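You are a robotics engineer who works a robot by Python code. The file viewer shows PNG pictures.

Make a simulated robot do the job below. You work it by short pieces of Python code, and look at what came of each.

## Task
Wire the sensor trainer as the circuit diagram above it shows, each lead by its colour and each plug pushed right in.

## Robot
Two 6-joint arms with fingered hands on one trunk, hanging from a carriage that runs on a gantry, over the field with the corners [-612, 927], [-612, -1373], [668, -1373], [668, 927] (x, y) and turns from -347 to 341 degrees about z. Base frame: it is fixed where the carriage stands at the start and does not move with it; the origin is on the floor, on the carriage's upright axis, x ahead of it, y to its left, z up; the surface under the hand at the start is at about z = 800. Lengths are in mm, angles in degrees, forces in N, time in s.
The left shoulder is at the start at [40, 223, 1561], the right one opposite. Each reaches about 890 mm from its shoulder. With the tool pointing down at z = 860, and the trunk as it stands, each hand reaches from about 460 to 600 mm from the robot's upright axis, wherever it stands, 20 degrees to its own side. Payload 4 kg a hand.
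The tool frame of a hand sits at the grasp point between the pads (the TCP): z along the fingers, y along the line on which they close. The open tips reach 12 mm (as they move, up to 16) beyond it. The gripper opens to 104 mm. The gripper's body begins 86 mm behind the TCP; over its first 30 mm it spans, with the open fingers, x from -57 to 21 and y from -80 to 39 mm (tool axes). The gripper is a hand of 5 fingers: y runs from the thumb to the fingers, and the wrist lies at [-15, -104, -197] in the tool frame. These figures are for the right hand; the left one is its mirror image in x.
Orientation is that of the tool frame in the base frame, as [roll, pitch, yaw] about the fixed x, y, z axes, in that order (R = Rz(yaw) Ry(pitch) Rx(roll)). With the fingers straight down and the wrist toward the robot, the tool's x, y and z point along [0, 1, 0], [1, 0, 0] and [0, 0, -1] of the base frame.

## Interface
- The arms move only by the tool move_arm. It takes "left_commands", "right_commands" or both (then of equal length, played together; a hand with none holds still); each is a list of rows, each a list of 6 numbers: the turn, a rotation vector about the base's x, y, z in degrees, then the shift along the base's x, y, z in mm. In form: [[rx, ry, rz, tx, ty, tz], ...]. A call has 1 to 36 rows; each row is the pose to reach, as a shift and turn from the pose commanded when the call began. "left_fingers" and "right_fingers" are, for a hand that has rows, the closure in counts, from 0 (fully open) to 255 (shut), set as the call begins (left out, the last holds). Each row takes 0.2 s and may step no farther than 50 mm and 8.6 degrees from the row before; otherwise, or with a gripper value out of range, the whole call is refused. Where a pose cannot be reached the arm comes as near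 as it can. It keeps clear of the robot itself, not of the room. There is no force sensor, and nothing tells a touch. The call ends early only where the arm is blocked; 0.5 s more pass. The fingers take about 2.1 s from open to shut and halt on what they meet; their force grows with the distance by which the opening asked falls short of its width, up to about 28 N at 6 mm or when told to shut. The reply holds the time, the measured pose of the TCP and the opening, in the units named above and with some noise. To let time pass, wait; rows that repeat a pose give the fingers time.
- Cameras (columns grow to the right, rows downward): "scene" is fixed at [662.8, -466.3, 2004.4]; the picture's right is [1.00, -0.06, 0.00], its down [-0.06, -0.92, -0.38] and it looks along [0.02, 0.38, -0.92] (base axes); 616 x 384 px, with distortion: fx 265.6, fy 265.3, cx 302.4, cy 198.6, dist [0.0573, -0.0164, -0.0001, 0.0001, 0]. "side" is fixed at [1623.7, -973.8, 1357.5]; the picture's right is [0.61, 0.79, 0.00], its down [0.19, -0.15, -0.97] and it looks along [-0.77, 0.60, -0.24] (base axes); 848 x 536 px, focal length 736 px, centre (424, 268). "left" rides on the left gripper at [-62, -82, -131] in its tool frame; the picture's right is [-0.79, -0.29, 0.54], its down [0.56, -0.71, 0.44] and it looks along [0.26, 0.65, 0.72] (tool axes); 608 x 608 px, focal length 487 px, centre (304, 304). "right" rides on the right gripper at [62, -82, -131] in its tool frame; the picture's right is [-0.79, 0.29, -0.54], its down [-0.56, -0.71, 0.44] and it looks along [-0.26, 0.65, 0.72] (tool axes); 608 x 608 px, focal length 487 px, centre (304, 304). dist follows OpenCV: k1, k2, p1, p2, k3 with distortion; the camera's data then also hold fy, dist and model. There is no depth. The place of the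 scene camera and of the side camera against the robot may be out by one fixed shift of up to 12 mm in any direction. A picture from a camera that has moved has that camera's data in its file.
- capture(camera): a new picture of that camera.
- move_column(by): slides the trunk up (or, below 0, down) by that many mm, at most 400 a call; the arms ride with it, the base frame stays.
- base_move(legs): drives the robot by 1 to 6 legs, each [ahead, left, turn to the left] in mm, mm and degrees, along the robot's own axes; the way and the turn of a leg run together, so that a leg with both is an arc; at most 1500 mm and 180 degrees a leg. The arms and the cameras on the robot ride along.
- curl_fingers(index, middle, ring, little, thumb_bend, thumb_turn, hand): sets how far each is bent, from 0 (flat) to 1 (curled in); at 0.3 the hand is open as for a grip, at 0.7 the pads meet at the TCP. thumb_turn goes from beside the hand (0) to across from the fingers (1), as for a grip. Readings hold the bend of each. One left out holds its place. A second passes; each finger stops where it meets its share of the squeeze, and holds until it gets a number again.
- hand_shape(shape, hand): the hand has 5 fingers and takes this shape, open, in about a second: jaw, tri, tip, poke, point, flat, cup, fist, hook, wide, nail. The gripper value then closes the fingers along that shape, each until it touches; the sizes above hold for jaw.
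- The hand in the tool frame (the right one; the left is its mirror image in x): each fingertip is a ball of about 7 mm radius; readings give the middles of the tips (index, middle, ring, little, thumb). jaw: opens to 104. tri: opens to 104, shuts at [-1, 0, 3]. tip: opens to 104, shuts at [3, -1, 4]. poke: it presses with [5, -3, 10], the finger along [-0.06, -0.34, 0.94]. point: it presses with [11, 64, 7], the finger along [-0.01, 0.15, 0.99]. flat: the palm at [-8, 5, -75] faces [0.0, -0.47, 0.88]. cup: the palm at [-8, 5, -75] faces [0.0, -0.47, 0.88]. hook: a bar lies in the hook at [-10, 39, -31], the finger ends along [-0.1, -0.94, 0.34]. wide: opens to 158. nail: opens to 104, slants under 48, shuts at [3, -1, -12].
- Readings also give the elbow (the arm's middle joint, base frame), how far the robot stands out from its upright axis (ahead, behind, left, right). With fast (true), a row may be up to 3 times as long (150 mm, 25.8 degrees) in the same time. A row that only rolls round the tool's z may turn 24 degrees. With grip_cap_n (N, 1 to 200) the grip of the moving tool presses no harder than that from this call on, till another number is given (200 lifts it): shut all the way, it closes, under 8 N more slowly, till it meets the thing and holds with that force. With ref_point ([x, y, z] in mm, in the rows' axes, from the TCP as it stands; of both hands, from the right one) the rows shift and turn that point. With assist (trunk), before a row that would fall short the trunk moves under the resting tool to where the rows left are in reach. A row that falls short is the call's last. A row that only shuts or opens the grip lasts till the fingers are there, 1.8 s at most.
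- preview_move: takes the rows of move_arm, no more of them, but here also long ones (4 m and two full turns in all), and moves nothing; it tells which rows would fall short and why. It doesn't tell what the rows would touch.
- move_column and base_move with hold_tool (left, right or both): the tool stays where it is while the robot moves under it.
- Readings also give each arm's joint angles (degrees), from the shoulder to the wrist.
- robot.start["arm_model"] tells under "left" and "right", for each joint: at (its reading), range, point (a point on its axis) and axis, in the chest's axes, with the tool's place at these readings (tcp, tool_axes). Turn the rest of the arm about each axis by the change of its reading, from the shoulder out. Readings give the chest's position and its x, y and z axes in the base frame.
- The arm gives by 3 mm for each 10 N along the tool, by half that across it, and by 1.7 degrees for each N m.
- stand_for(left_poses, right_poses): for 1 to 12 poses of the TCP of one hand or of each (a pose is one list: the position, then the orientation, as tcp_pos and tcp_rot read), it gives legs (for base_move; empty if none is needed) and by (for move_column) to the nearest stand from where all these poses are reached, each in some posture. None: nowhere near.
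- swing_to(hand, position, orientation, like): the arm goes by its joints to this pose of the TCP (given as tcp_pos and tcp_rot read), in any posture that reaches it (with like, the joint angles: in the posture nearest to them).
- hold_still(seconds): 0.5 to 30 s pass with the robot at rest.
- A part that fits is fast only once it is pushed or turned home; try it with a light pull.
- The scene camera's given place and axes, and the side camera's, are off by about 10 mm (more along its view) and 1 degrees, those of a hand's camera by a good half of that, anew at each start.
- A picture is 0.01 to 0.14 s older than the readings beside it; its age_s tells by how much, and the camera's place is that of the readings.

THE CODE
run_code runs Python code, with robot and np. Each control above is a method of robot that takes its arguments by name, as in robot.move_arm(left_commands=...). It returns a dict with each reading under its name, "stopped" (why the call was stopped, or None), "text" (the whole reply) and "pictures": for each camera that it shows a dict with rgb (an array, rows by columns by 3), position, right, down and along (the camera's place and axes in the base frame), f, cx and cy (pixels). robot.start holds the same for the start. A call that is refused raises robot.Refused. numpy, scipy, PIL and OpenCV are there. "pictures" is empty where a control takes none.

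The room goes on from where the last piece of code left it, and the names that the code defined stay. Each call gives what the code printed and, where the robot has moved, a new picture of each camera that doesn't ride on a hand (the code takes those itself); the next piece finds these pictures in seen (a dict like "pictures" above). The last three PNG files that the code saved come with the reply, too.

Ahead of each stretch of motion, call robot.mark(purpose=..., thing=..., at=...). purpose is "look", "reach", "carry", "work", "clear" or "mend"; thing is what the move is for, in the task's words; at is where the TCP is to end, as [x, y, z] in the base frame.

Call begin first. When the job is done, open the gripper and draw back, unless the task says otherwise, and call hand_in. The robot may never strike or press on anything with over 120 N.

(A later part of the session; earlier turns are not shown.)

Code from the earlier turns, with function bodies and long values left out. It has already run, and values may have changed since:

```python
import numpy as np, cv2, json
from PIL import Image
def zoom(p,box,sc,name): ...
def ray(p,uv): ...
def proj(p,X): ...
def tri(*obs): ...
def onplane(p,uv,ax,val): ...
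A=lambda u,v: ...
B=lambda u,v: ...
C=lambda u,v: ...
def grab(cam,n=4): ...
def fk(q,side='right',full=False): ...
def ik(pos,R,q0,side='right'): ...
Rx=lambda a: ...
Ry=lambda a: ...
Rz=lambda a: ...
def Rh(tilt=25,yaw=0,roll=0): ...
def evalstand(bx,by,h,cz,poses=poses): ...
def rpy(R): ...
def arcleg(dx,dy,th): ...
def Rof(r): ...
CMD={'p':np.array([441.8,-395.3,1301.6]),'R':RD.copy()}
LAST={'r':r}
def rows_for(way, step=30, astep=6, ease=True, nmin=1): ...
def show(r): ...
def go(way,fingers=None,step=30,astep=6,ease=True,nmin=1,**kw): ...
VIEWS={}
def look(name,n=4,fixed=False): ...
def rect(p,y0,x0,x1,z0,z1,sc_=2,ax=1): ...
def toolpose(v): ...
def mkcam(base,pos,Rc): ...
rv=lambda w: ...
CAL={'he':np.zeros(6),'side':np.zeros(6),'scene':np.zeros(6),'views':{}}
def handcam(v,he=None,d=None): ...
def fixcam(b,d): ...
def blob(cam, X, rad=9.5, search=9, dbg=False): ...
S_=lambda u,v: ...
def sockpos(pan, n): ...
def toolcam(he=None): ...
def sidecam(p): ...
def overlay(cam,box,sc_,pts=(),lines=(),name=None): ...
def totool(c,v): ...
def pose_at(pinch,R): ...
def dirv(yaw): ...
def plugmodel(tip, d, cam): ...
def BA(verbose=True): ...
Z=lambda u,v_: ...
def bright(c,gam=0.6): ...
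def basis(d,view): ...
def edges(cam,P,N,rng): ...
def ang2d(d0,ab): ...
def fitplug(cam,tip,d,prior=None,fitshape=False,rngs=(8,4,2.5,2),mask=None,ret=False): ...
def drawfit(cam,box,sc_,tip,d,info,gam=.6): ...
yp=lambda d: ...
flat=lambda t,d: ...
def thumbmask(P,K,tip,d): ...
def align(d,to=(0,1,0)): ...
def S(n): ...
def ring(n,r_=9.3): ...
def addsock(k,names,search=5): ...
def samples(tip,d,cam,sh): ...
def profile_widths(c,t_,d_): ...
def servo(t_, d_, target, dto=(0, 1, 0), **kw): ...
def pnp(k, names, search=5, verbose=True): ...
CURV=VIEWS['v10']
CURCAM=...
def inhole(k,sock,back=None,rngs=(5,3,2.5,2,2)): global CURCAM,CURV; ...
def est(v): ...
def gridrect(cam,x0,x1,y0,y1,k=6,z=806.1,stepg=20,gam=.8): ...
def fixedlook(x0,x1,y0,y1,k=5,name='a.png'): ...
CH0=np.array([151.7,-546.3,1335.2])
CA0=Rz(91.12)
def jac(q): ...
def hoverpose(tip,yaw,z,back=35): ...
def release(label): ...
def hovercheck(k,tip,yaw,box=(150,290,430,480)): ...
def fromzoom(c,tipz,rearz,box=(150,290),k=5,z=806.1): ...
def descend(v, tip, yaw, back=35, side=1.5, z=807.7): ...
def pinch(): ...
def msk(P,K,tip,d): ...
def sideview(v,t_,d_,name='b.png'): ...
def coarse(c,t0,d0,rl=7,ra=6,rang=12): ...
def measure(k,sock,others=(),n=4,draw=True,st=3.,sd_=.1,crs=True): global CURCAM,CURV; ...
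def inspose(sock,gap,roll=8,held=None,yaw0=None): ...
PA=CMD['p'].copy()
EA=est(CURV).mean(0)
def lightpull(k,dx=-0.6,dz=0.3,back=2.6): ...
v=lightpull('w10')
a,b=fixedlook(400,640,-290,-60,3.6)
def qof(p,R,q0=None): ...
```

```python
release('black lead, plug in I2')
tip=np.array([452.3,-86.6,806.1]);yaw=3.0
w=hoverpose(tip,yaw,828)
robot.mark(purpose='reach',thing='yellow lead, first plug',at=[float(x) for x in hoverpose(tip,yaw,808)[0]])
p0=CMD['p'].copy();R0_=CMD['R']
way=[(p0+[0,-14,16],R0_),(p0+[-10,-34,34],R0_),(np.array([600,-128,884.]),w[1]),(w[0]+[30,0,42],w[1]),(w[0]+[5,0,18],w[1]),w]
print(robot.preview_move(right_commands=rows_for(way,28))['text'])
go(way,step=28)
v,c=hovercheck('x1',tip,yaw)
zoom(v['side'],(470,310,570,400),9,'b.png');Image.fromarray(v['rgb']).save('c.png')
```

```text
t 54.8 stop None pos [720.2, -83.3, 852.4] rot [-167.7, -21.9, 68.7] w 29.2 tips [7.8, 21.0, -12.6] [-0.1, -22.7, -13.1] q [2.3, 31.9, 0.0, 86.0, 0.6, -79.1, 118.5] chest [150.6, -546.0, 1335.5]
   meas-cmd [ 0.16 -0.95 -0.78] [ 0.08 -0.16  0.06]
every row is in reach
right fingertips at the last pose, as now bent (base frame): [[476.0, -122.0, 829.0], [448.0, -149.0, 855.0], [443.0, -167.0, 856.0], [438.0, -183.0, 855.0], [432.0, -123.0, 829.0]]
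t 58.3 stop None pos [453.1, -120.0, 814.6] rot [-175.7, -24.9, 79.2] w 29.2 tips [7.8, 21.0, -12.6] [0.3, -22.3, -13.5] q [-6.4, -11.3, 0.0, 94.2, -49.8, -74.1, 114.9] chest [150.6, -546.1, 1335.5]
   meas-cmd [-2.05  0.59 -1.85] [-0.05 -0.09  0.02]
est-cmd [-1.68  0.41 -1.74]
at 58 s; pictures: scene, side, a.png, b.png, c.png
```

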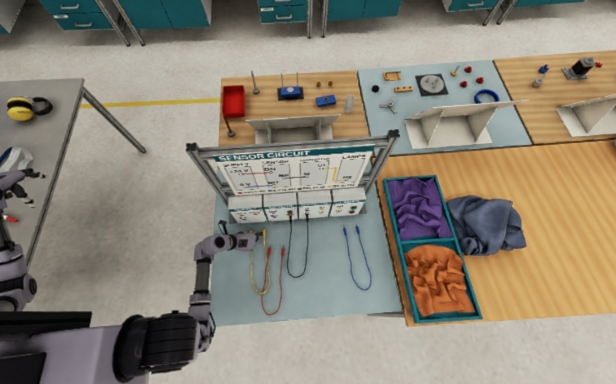

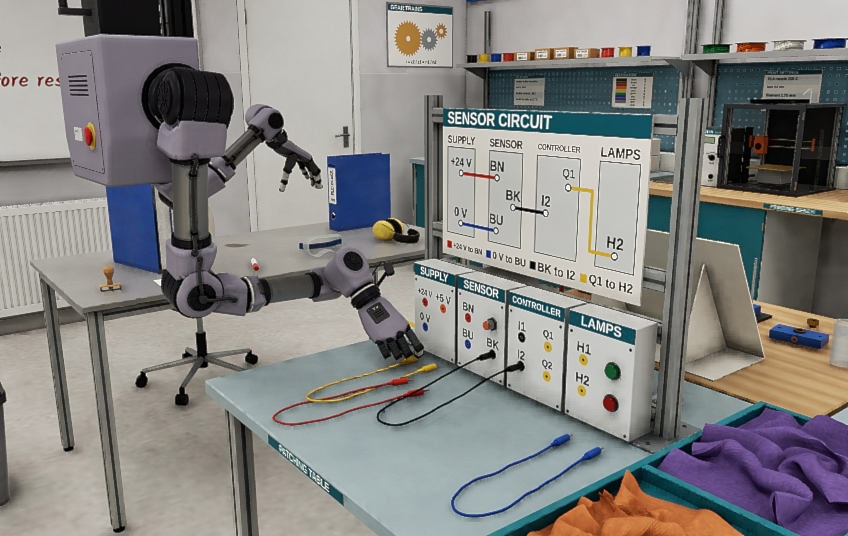

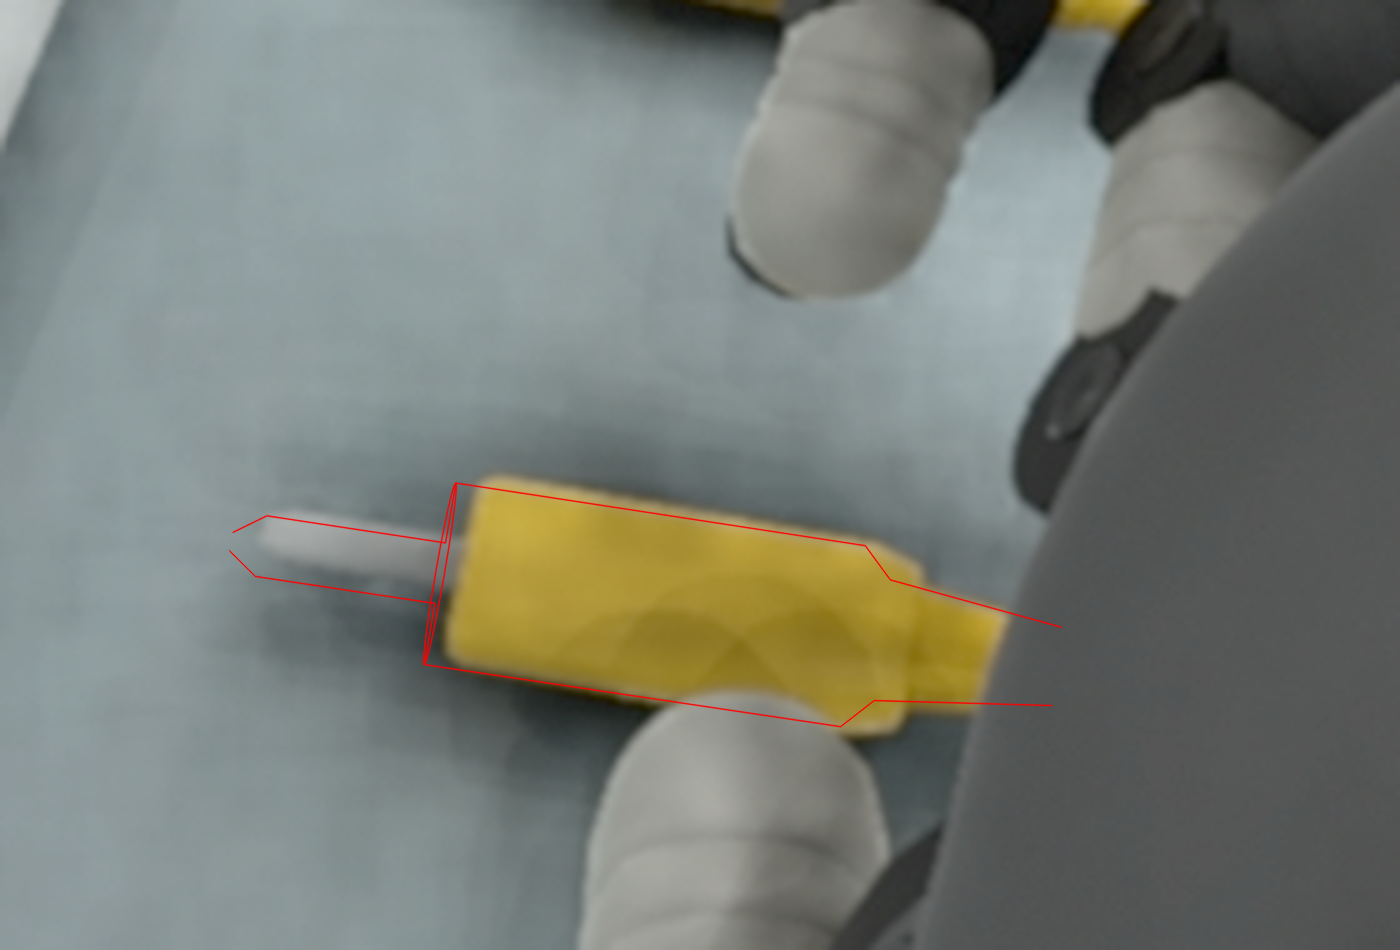

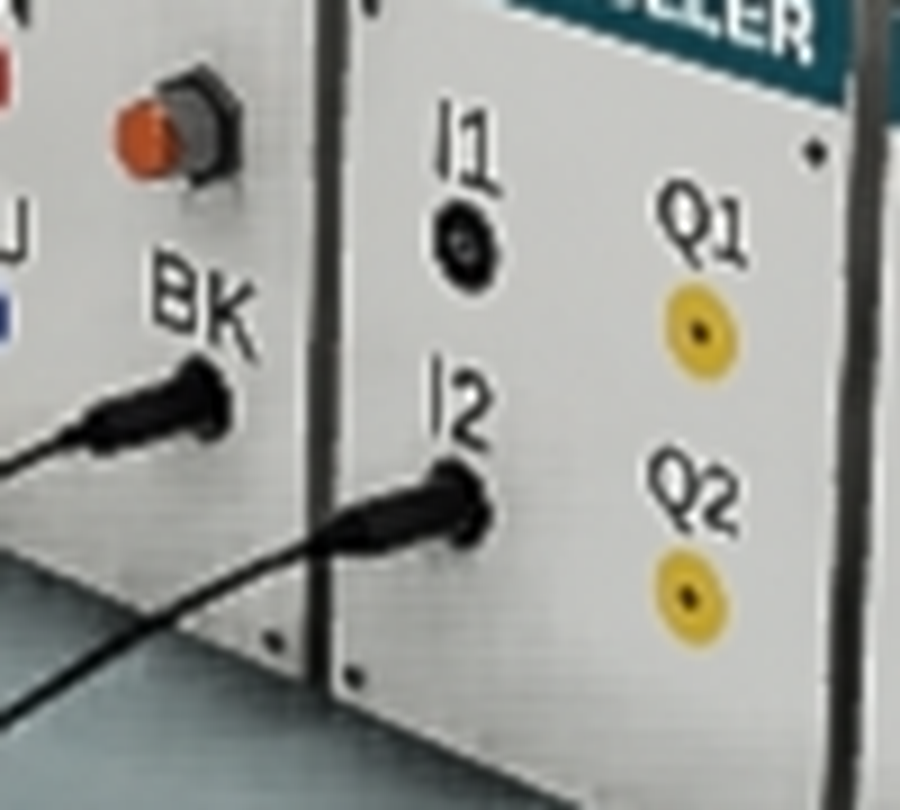

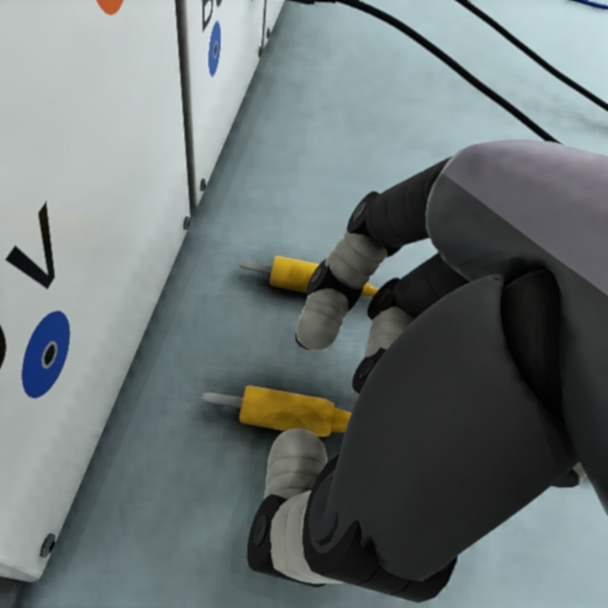

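```python
addsock('x1',['0V','BU'],6)
tip,yaw=fromzoom(c,(260,535),(912,650))
print('y2',onplane(c,(239.5,265),2,806.1))
descend(v,tip,yaw)
pinch()
v=look('x2',2);a=overlay(bright(handcam(v)),(170,300,400,480),4,name='b.png')
wd=LAST['r']['right_grip_width']
assert 4<wd<11
robot.mark(purpose='carry',thing='yellow lead, first plug to socket Q1',at=[785,-107,905])
go([(CMD['p']+[0,0,16],CMD['R']),(CMD['p']+[4,-6,38],CMD['R'])],step=10,fingers=255,grip_cap_n=25)
HELD={'tip':np.array([32.4,-13,5.]),'d':np.array([.865,-.29,.42])};HELD['d']/=np.linalg.norm(HELD['d'])
t_,d_=measure('x3',None)
```

```text
x1 0V [ 47.85 354.16] [-0.33  0.   -0.91] 9.48 0.04 72
x1 BU [214.82  49.62] [-0.26  0.   -0.67] 9.28 0.17 72
tip [453.16 -88.31 806.1 ] yaw 1.5 len 44.32613948628883
y2 [512.26 -87.2  806.1 ]
t 59.2 stop None pos [454.3, -122.5, 796.6] rot [-175.7, -25.1, 77.9] w 29.6 tips [7.8, 21.0, -12.6] [0.3, -22.3, -13.5] q [-6.2, -10.6, 0.0, 90.3, -50.1, -72.4, 119.0] chest [150.6, -546.0, 1335.5]
   meas-cmd [-2.73 -0.2   0.18] [ 0.14 -0.13  0.22]
t 60.5 stop None pos [454.1, -122.5, 797.0] rot [-175.7, -25.1, 78.1] w 7.8 tips [7.1, 7.3, -11.9] [0.9, -15.8, -13.2] q [-6.3, -10.6, 0.0, 90.4, -50.1, -72.5, 118.9] chest [150.6, -545.9, 1335.5]
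   meas-cmd [-2.93 -0.2   0.58] [ 0.14 -0.13  0.42]
t 62.0 stop None pos [458.6, -128.3, 833.1] rot [-175.7, -25.0, 77.9] w 6.8 tips [6.3, 7.1, -13.6] [0.7, -13.7, -14.0] q [-7.1, -11.5, 0.0, 98.3, -49.4, -76.9, 113.1] chest [150.6, -546.1, 1335.5]
   meas-cmd [-2.43  0.   -1.32] [ 0.04 -0.11  0.22]
plug [452.68 -95.82 843.82] (6.25, 0.11) sg [0.2  0.03 0.43 0.3  0.6 ] tool {'tip': array([ 32.07, -12.88,   3.96]), 'd': array([ 0.86, -0.28,  0.42])} prior [452.65 -95.06 843.03] (6.51, 0.33)
at 62 s; pictures: scene, side, b.png, a.png
```

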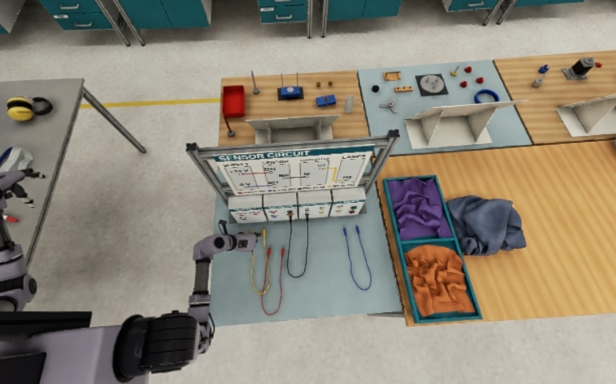

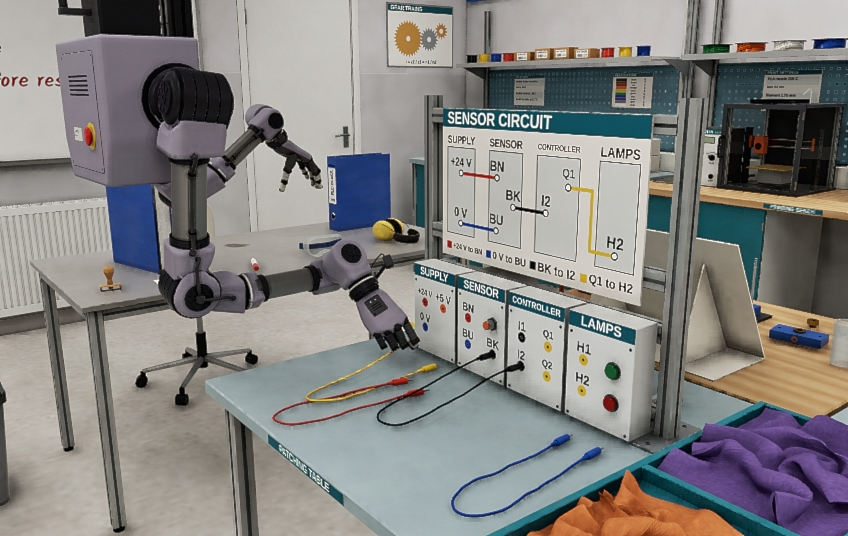

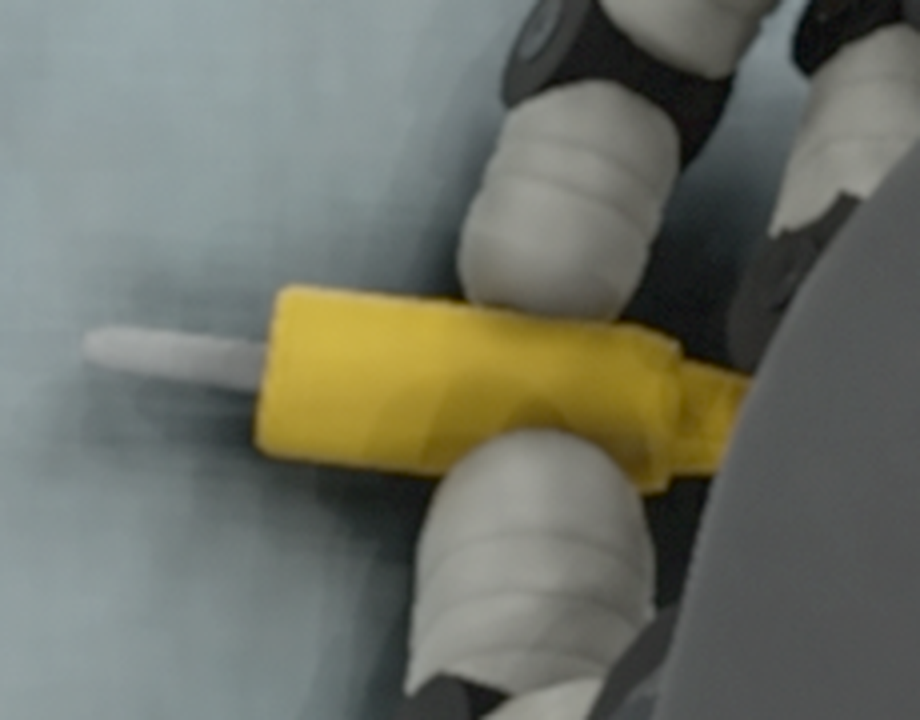

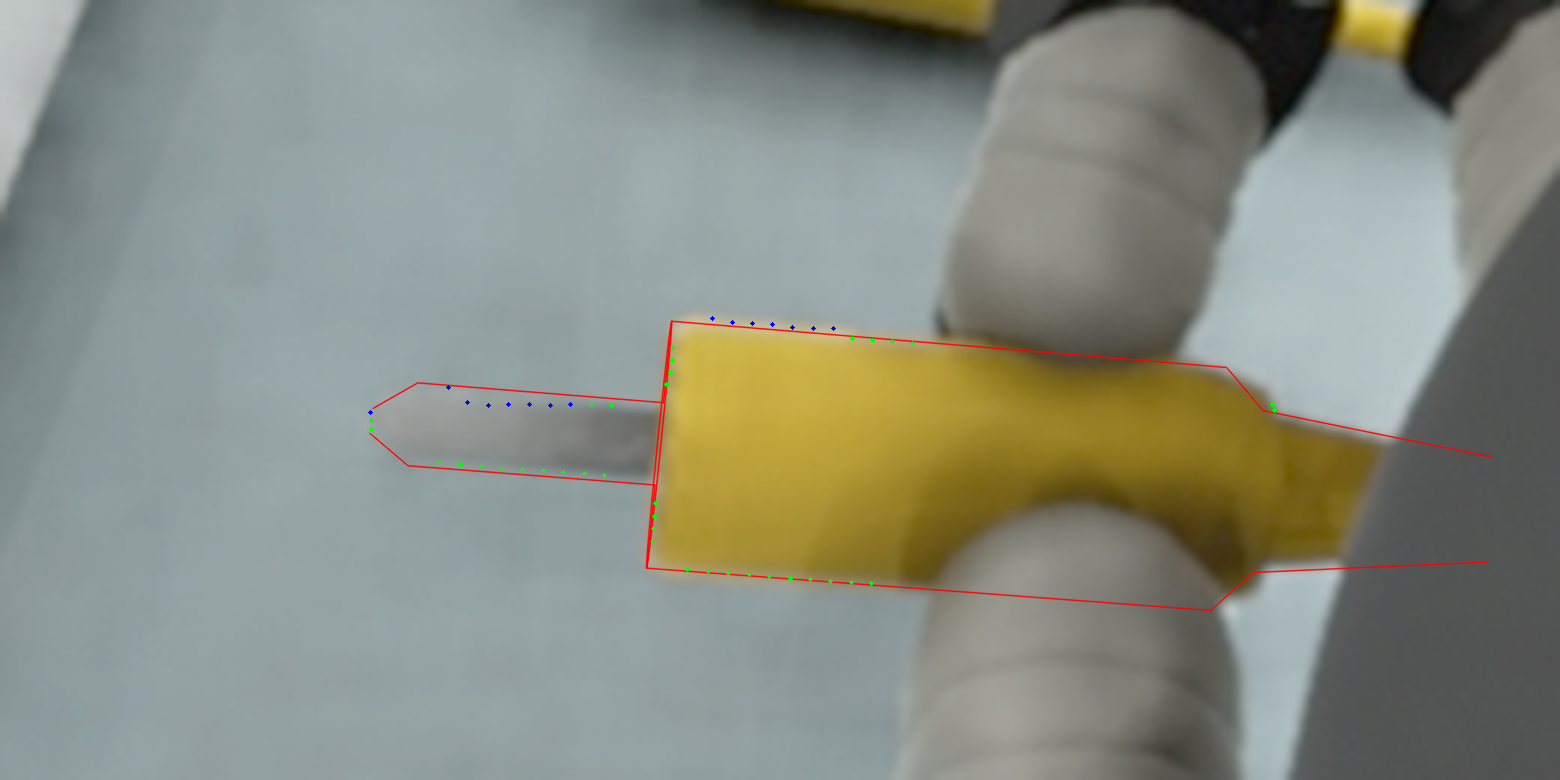

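```python
HELD=dict(CURV['held'])
w=inspose('Q1',9,4);w0=inspose('Q1',45,4)
robot.mark(purpose='carry',thing='yellow lead, first plug to socket Q1',at=[float(x) for x in w[0]])
p0=CMD['p'].copy()
go([(p0+[15,-18,50],CMD['R']),(np.array([540,-165,925.]),w[1]),(np.array([720,-165,925.]),w[1]),(w0[0]+[-8,0,4],w0[1]),w],step=28)
t_,d_=measure('x4','Q1',['Q2','H1','H2','I1'])
Image.fromarray(CURV['rgb']).save('b.png')
a,b=sidecam(CURV['side']),fixcam(CURV['scene'],CAL['scene'])
zoom(a,(260,330,600,450),5,'c.png')
```

```text
t 66.3 stop None pos [787.3, -104.6, 902.6] rot [-171.5, -23.5, 70.3] w 2.9 tips [6.0, 5.5, -10.8] [-0.5, -13.8, -13.0] q [-3.5, 45.6, 0.0, 90.3, 9.8, -78.3, 121.9] chest [150.5, -546.0, 1335.5]
   meas-cmd [ 1.39  0.48 -3.81] [-0.05 -0.01  0.38]
pnp ['Q1', 'Q2', 'H1', 'H2'] [ 0.11 -0.06  0.23 -0.02 -0.06 -0.01] [-0.11  0.24  0.12 -0.33  0.05 -0.18 -0.01  0.2 ]
plug [788.   -70.78 913.91] (-5.02, 0.32) sg [0.16 0.04 0.35 0.28 0.64] tool {'tip': array([ 33.52, -10.46,   4.68]), 'd': array([ 0.89, -0.2 ,  0.41])} prior [785.25 -71.65 914.3 ] (0.33, -0.05)
tip-socket [ 5.24 -8.04 -2.17]
at 66 s; pictures: scene, side, a.png, b.png, c.png
```

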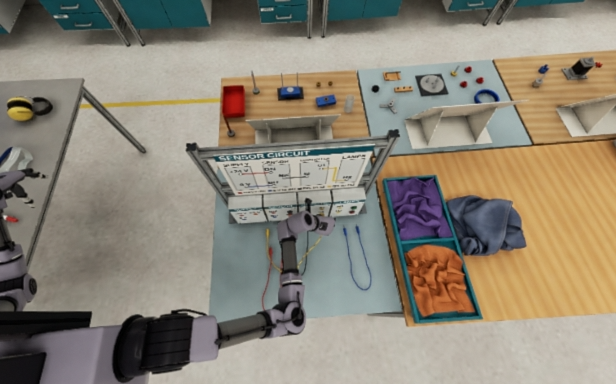

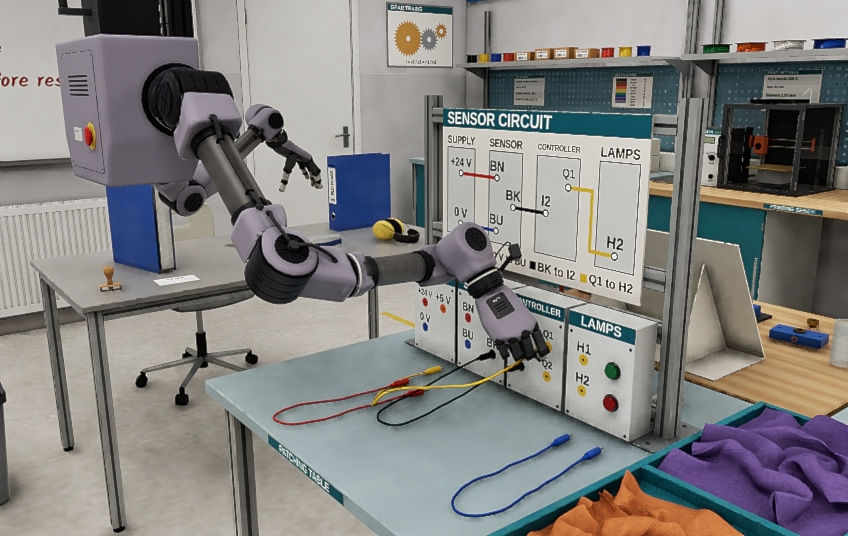

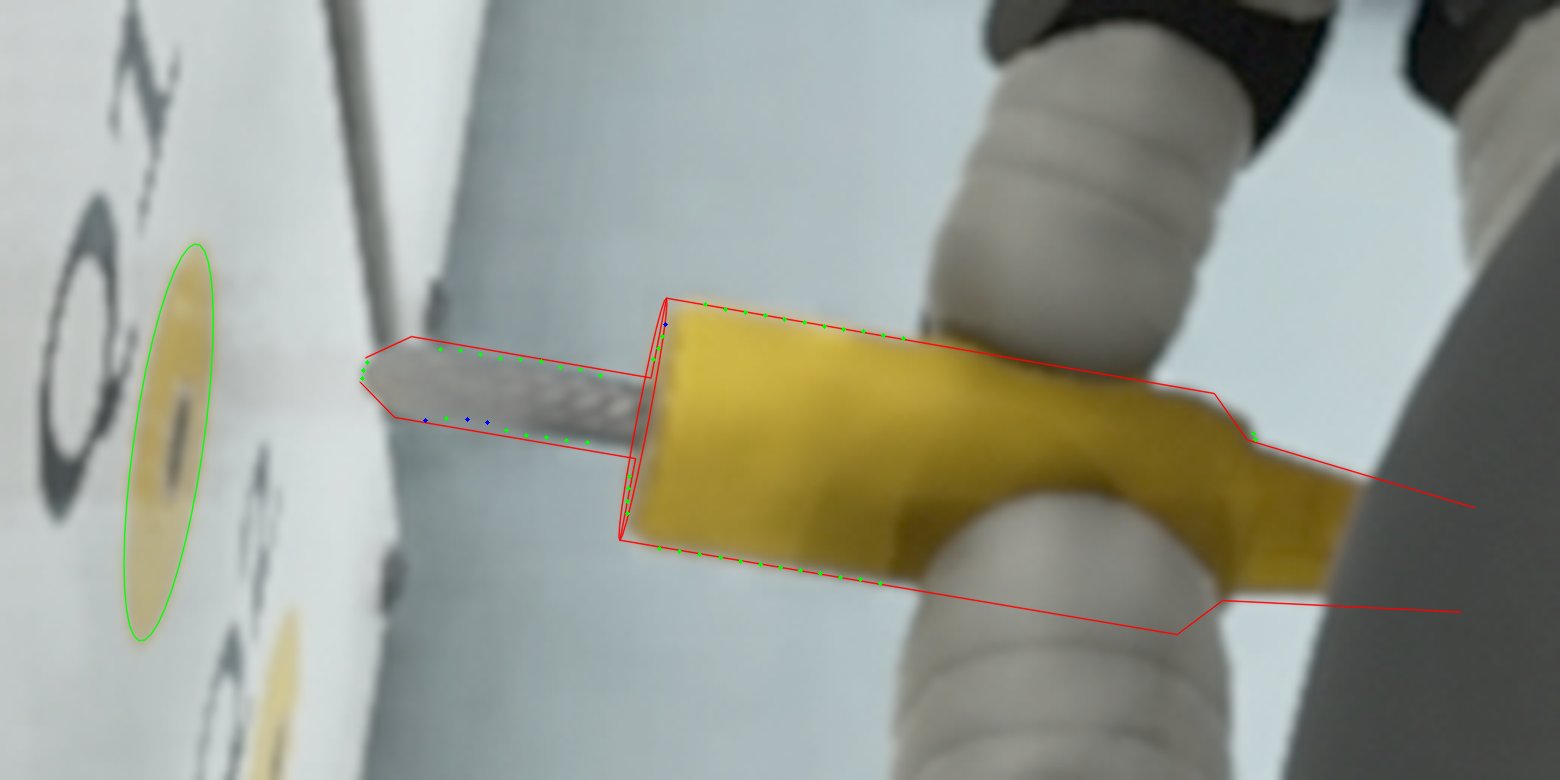

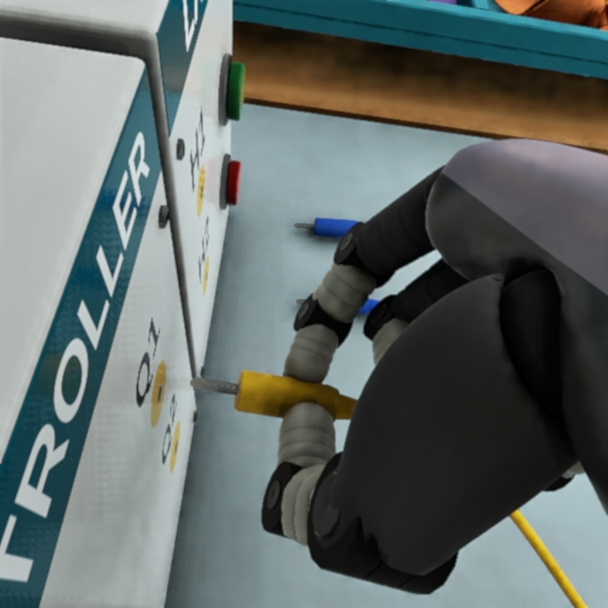

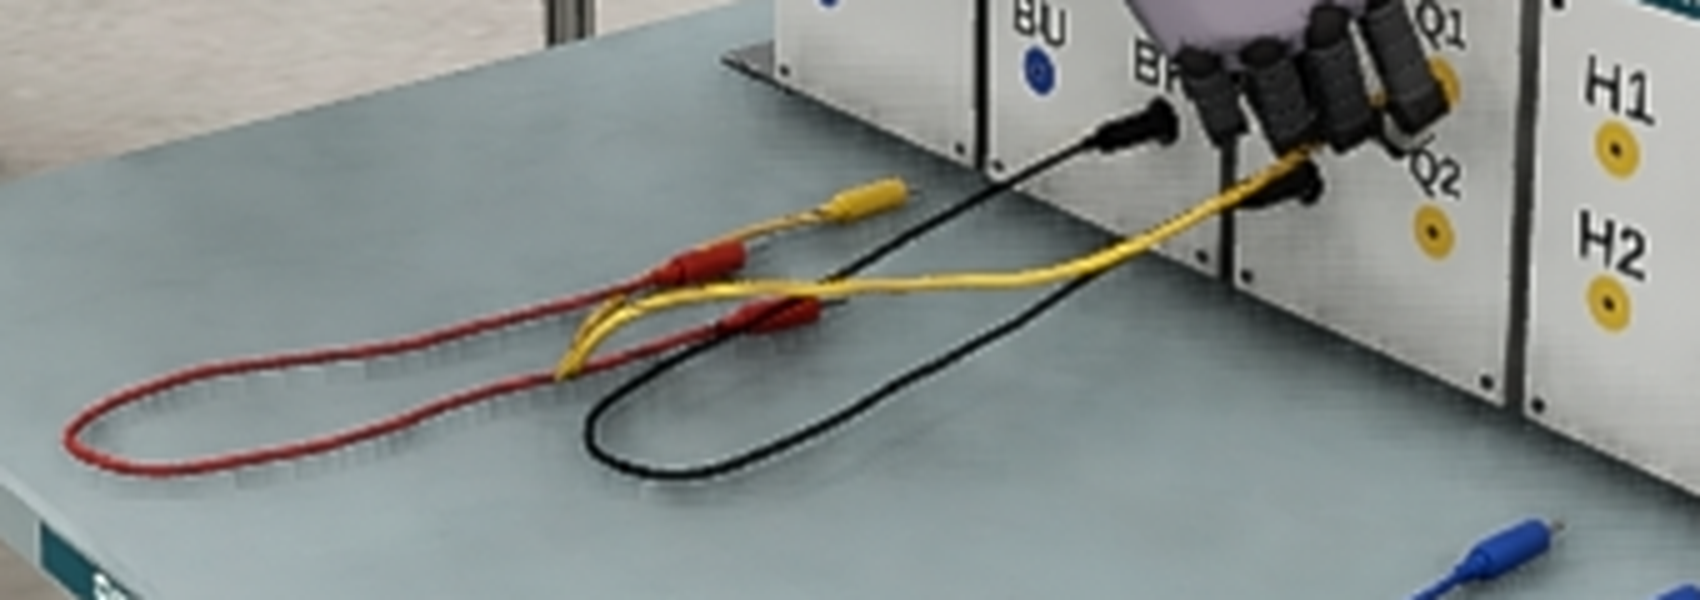

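```python
HELD=dict(CURV['held'])
robot.mark(purpose='work',thing='yellow lead, push plug into Q1',at=[float(x) for x in CMD['p']+[-3,22,2]])
servo(t_,d_,S('Q1')+[0,-3.2,0.2],step=4,astep=3)
t_,d_=measure('x5','Q1',['Q2','H1','H2'])
print(est(CURV).mean(0)-CMD['p'])
```

```text
t 67.4 stop None pos [783.3, -100.5, 906.7] rot [-171.9, -23.6, 75.1] w 3.0 tips [6.0, 5.5, -10.8] [-0.5, -13.8, -13.0] q [-4.7, 46.9, 0.0, 91.4, 11.2, -75.8, 119.0] chest [150.6, -546.1, 1335.5]
   meas-cmd [-0.33 -0.29 -2.26] [ 0.27 -0.38  0.01]
pnp ['Q1', 'Q2', 'H1', 'H2'] [ 0.93  1.   -0.16 -0.02  0.09 -0.03] [-0.02 -0.56 -0.05  0.47 -0.07  0.44  0.12 -0.34]
plug [782.24 -65.99 917.49] (-0.55, 1.34) sg [0.17 0.04 0.37 0.3  0.67] tool {'tip': array([ 33.61, -10.24,   4.5 ]), 'd': array([ 0.9, -0.2,  0.4])} prior [782.   -65.96 917.33] (-0.42, 0.29)
tip-socket [-0.53 -3.25  1.42]
[-0.23  0.01 -1.73]
at 67 s; pictures: scene, side, a.png
```

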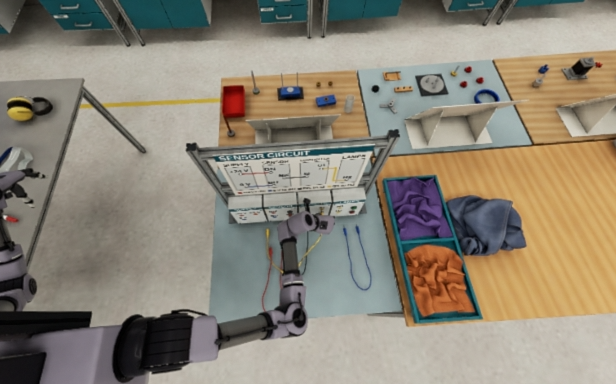

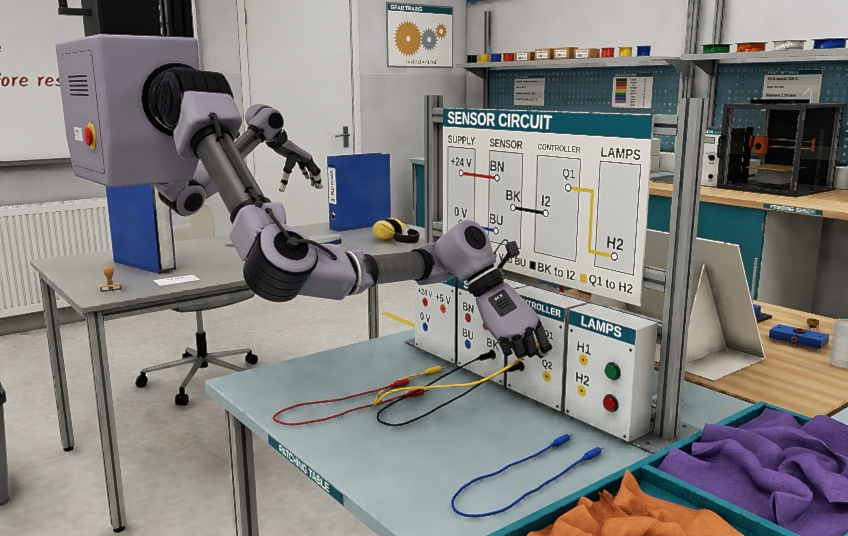

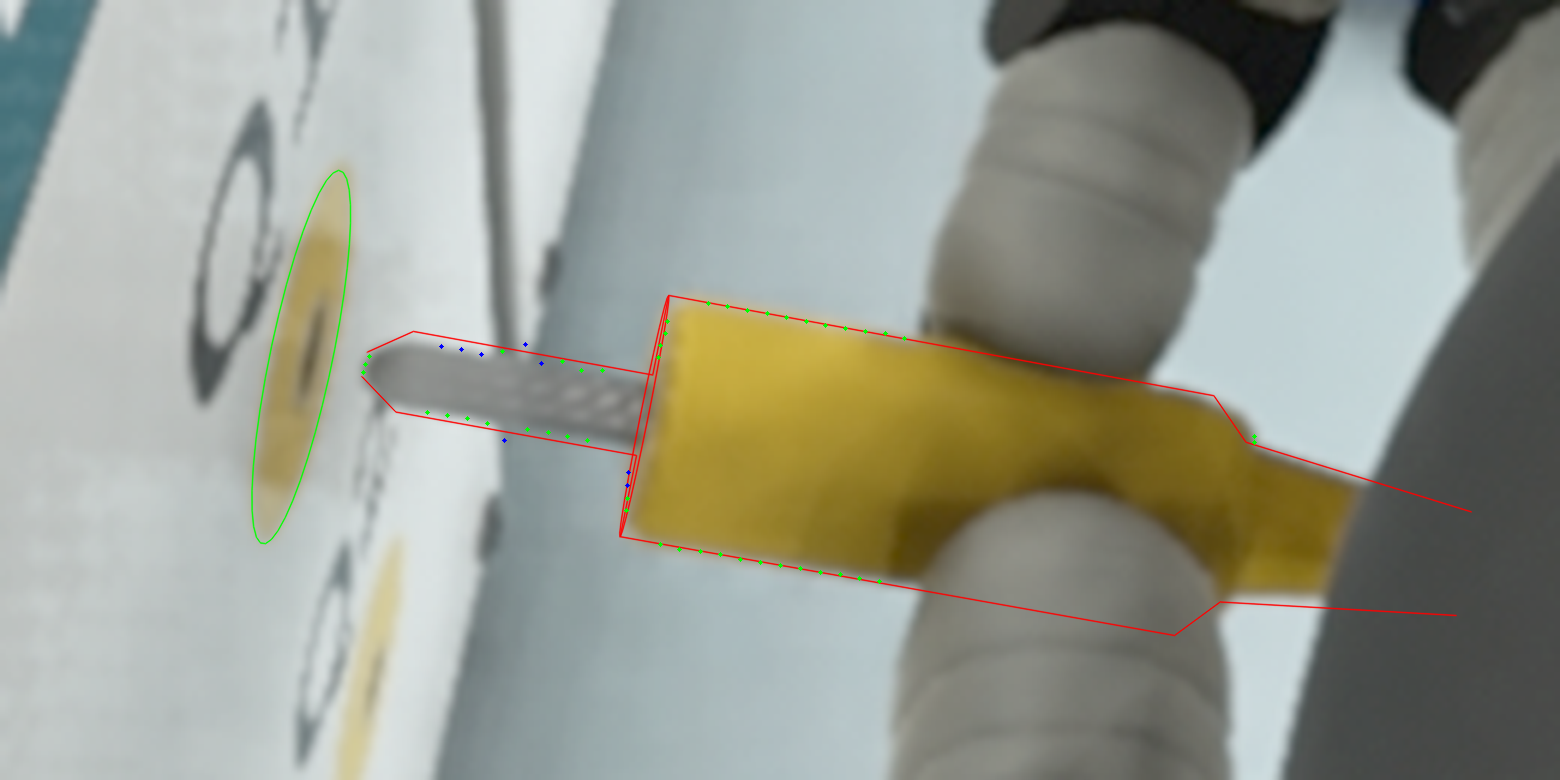

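```python
HELD=dict(CURV['held'])
def push1(k,sock,t_,gain=0.8):
    global PA,EA
    e=t_-S(sock);corr=np.array([-gain*e[0],-e[1]-1.9,-gain*e[2]])
    PA=CMD['p']+corr;EA=est(CURV).mean(0)+corr
    go([(PA,CMD['R']),(PA+[-.3,5,0],CMD['R']),(PA+[-1.3,13,.9],CMD['R'])],step=3.0,ease=False)
    v=look(k,3);inhole(k,sock);print('hand moved',est(v).mean(0)-EA,'cmd',CMD['p']-PA)
push1('x6','Q1',t_)
```

```text
t 68.8 stop None pos [783.0, -93.7, 904.7] rot [-171.7, -23.2, 74.8] w 3.0 tips [6.0, 5.5, -10.8] [-2.0, -11.9, -14.0] q [-1.4, 44.6, 0.0, 88.9, 9.7, -76.4, 116.6] chest [150.7, -549.0, 1336.4]
   meas-cmd [ 0.24 -7.84 -4.03] [-0.07 -0.1  -0.21]
x6 tip-socket [-2.17 -0.27  4.  ] (1.68, 11.31) sg [0.39 0.24 0.92 0.7  1.64] tool [ 31.95 -10.75  -1.48] [ 0.94 -0.25  0.23]
hand moved [-0.72  5.78 -1.22] cmd [-1.3 13.   0.9]
at 69 s; pictures: scene, side, b.png
```

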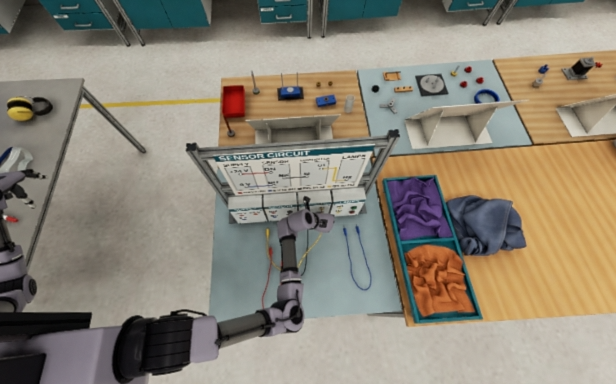

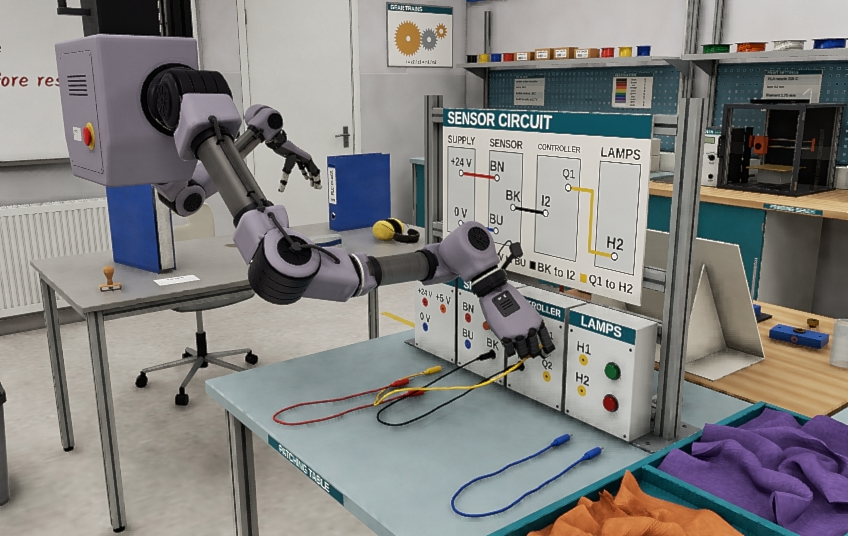

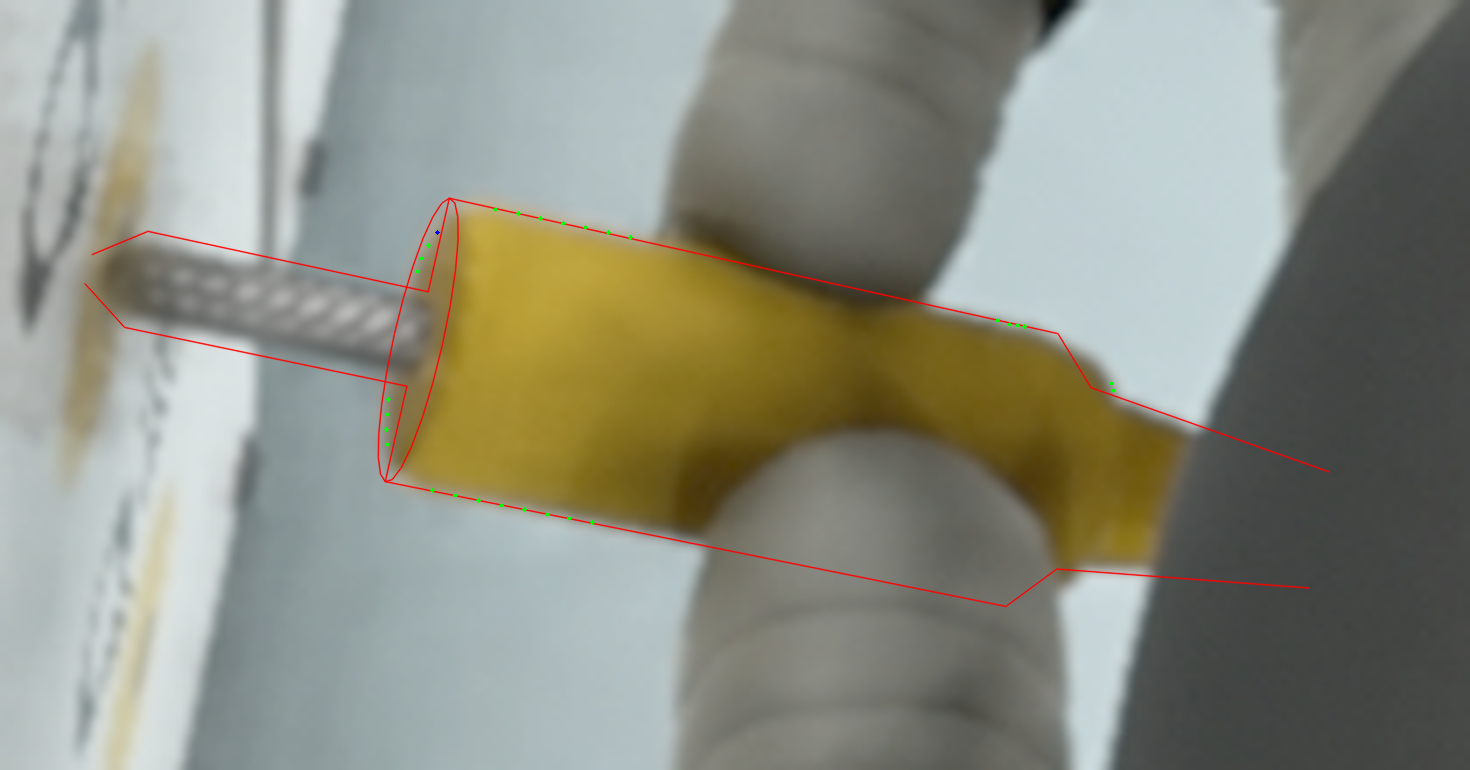

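```python
robot.mark(purpose='mend',thing='yellow lead, re-aim plug at Q1',at=[float(x) for x in PA+[-7,-9,-4]])
HELD={'tip':np.array([33.5,-10.7,0.]),'d':np.array([.93,-.24,.27])};HELD['d']/=np.linalg.norm(HELD['d'])
R1=CMD['R'];tipw=PA+R1@HELD['tip']+[0,-8,-4];R2=Rz(-13)@R1
go([(PA+[0,-3,0],R1),(tipw-R2@HELD['tip'],R2)],step=7,astep=5)
t_,d_=measure('x7','Q1',['Q2','H1','H2'],st=5,sd_=.2)
cs,o_=sideview(CURV,t_,d_)
```

```text
t 70.6 stop None pos [777.2, -106.6, 903.4] rot [-171.6, -23.4, 62.1] w 3.4 tips [7.0, 6.1, -11.9] [2.4, -14.1, -13.0] q [-0.1, 41.2, 0.0, 89.8, 5.0, -85.4, 126.5] chest [150.9, -546.6, 1335.1]
   meas-cmd [ 0.37 -0.02 -0.43] [ 0.13 -0.09  0.13]
pnp ['Q1', 'Q2', 'H2'] [ 0.28  0.2  -0.16 -0.   -0.01  0.  ] [-0.    0.05  0.   -0.11 -0.02  0.04]
plug [783.55 -76.49 922.25] (-16.98, 21.13) sg [0.33 0.1  0.65 0.46 0.93] tool {'tip': array([35.02, -8.47, -4.58]), 'd': array([ 0.98, -0.17,  0.06])} prior [781.15 -74.9  917.79] (-11.64, 9.04)
tip-socket [  0.79 -13.75   6.17]
at 71 s; pictures: scene, side, a.png, b.png
```

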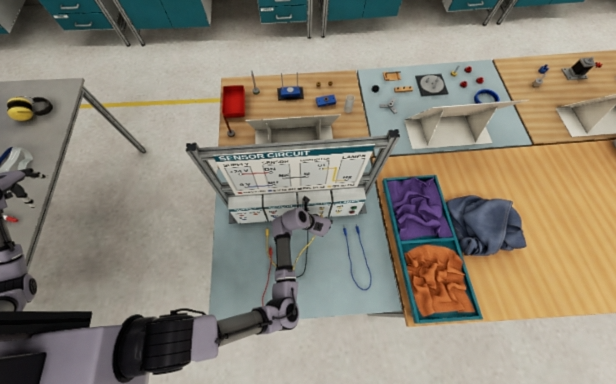

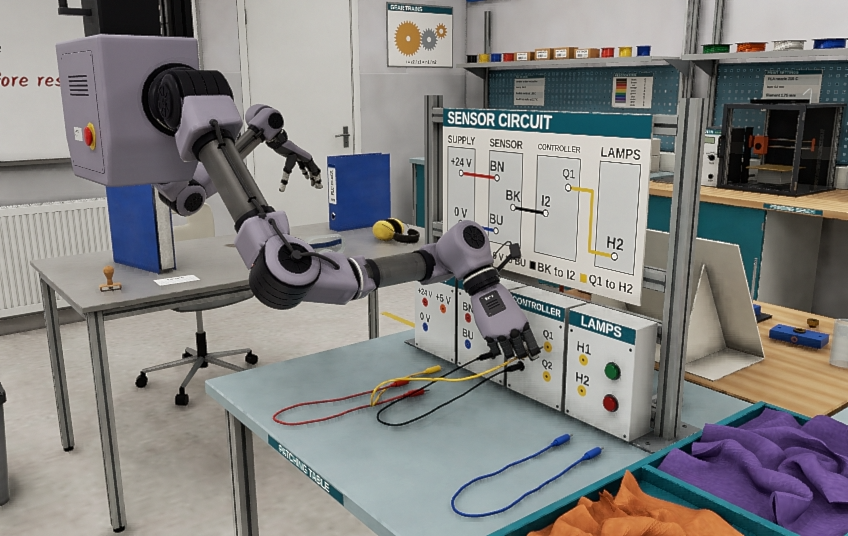

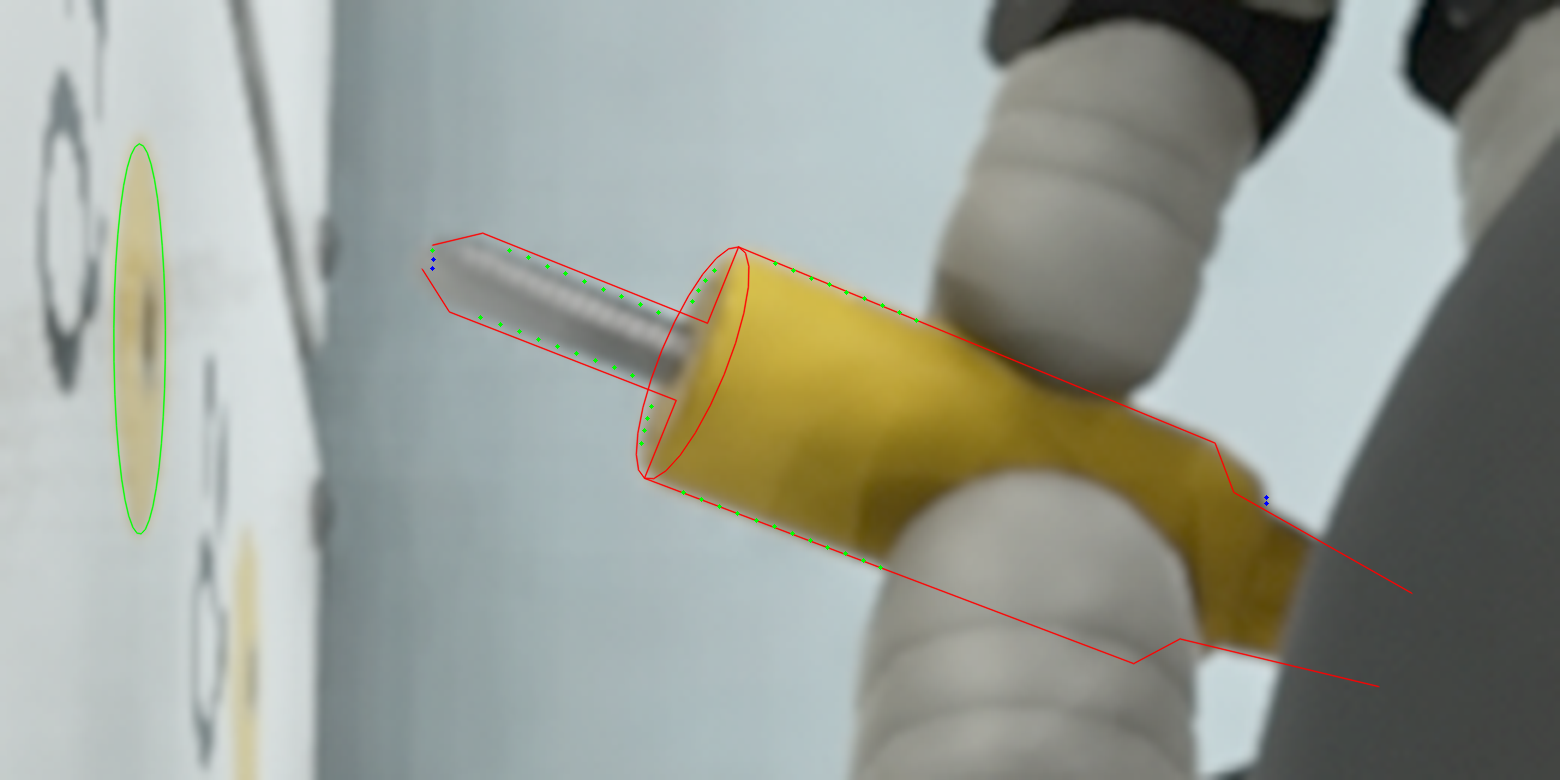

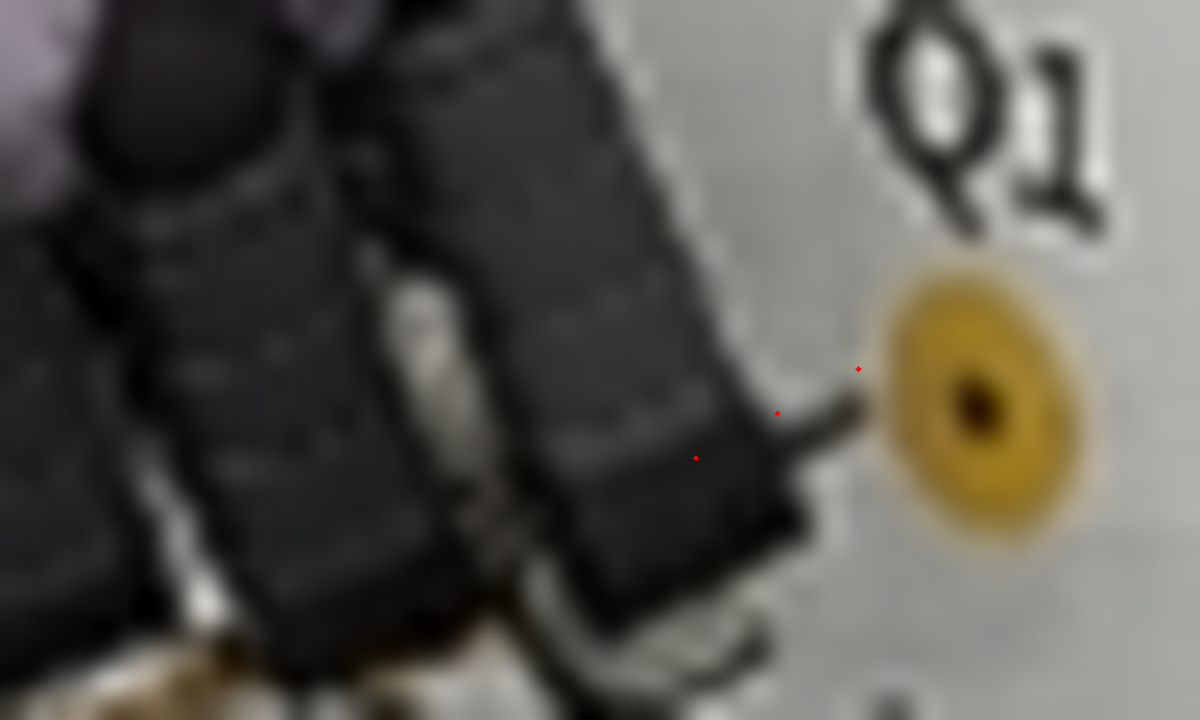

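```python
c=CURCAM;v=CURV
th=np.array([130+432/6,320+258/6]);ts=o_+np.array([872,400])/24
X,e=tri((c,th),(cs,ts));print('tip',X,e,X-S('Q1'))
ft=np.array(v['read']['right_fingertips'])[[0,4]]@v['tp'][1].T+v['tp'][0];print('pinch',ft.mean(0),yp((X-ft.mean(0))/np.linalg.norm(X-ft.mean(0))))
t2,d2,info=fitplug(c,X,d_,lambda t,d:np.r_[(t-X)/.15,(d-d_)/.2],True,mask=msk,rngs=(3,2.5,2,2));print(t2,yp(d2),info['sh'],info['sg'])
ims=[]
for k in('x3','x4','x5','x6','x7'):
    im=Image.fromarray(bright(VIEWS[k],.8)['rgb']).crop((180,345,360,435)).resize((900,450),Image.BICUBIC);ims.append(np.array(im))
ims.append(np.array(Image.fromarray(bright(VIEWS['w6'],.6)['rgb']).crop((180,345,360,435)).resize((900,450),Image.BICUBIC)))
Image.fromarray(np.vstack([np.hstack(ims[:2]),np.hstack(ims[2:4]),np.hstack(ims[4:])])).save('a.png')
zoom(v['side'],(350,330,580,430),7,'b.png')
```

```text
tip [784.65 -76.47 920.13] [0.2230141528350421, 0.22301415283487627] [  1.88 -13.72   4.05]
pinch [ 773.82 -106.38  916.9 ] (-19.9, 5.79)
[784.54 -76.46 920.07] (-18.68, 17.3) {'R': np.float64(6.010866772719005), 'Lp': np.float64(13.799622251151552), 'Lb': 44.0, 'r': np.float64(1.6809791812150754)} [0.08 0.07 0.14 0.22 0.46 0.02 0.07 0.03]
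at 71 s; pictures: a.png, b.png
```

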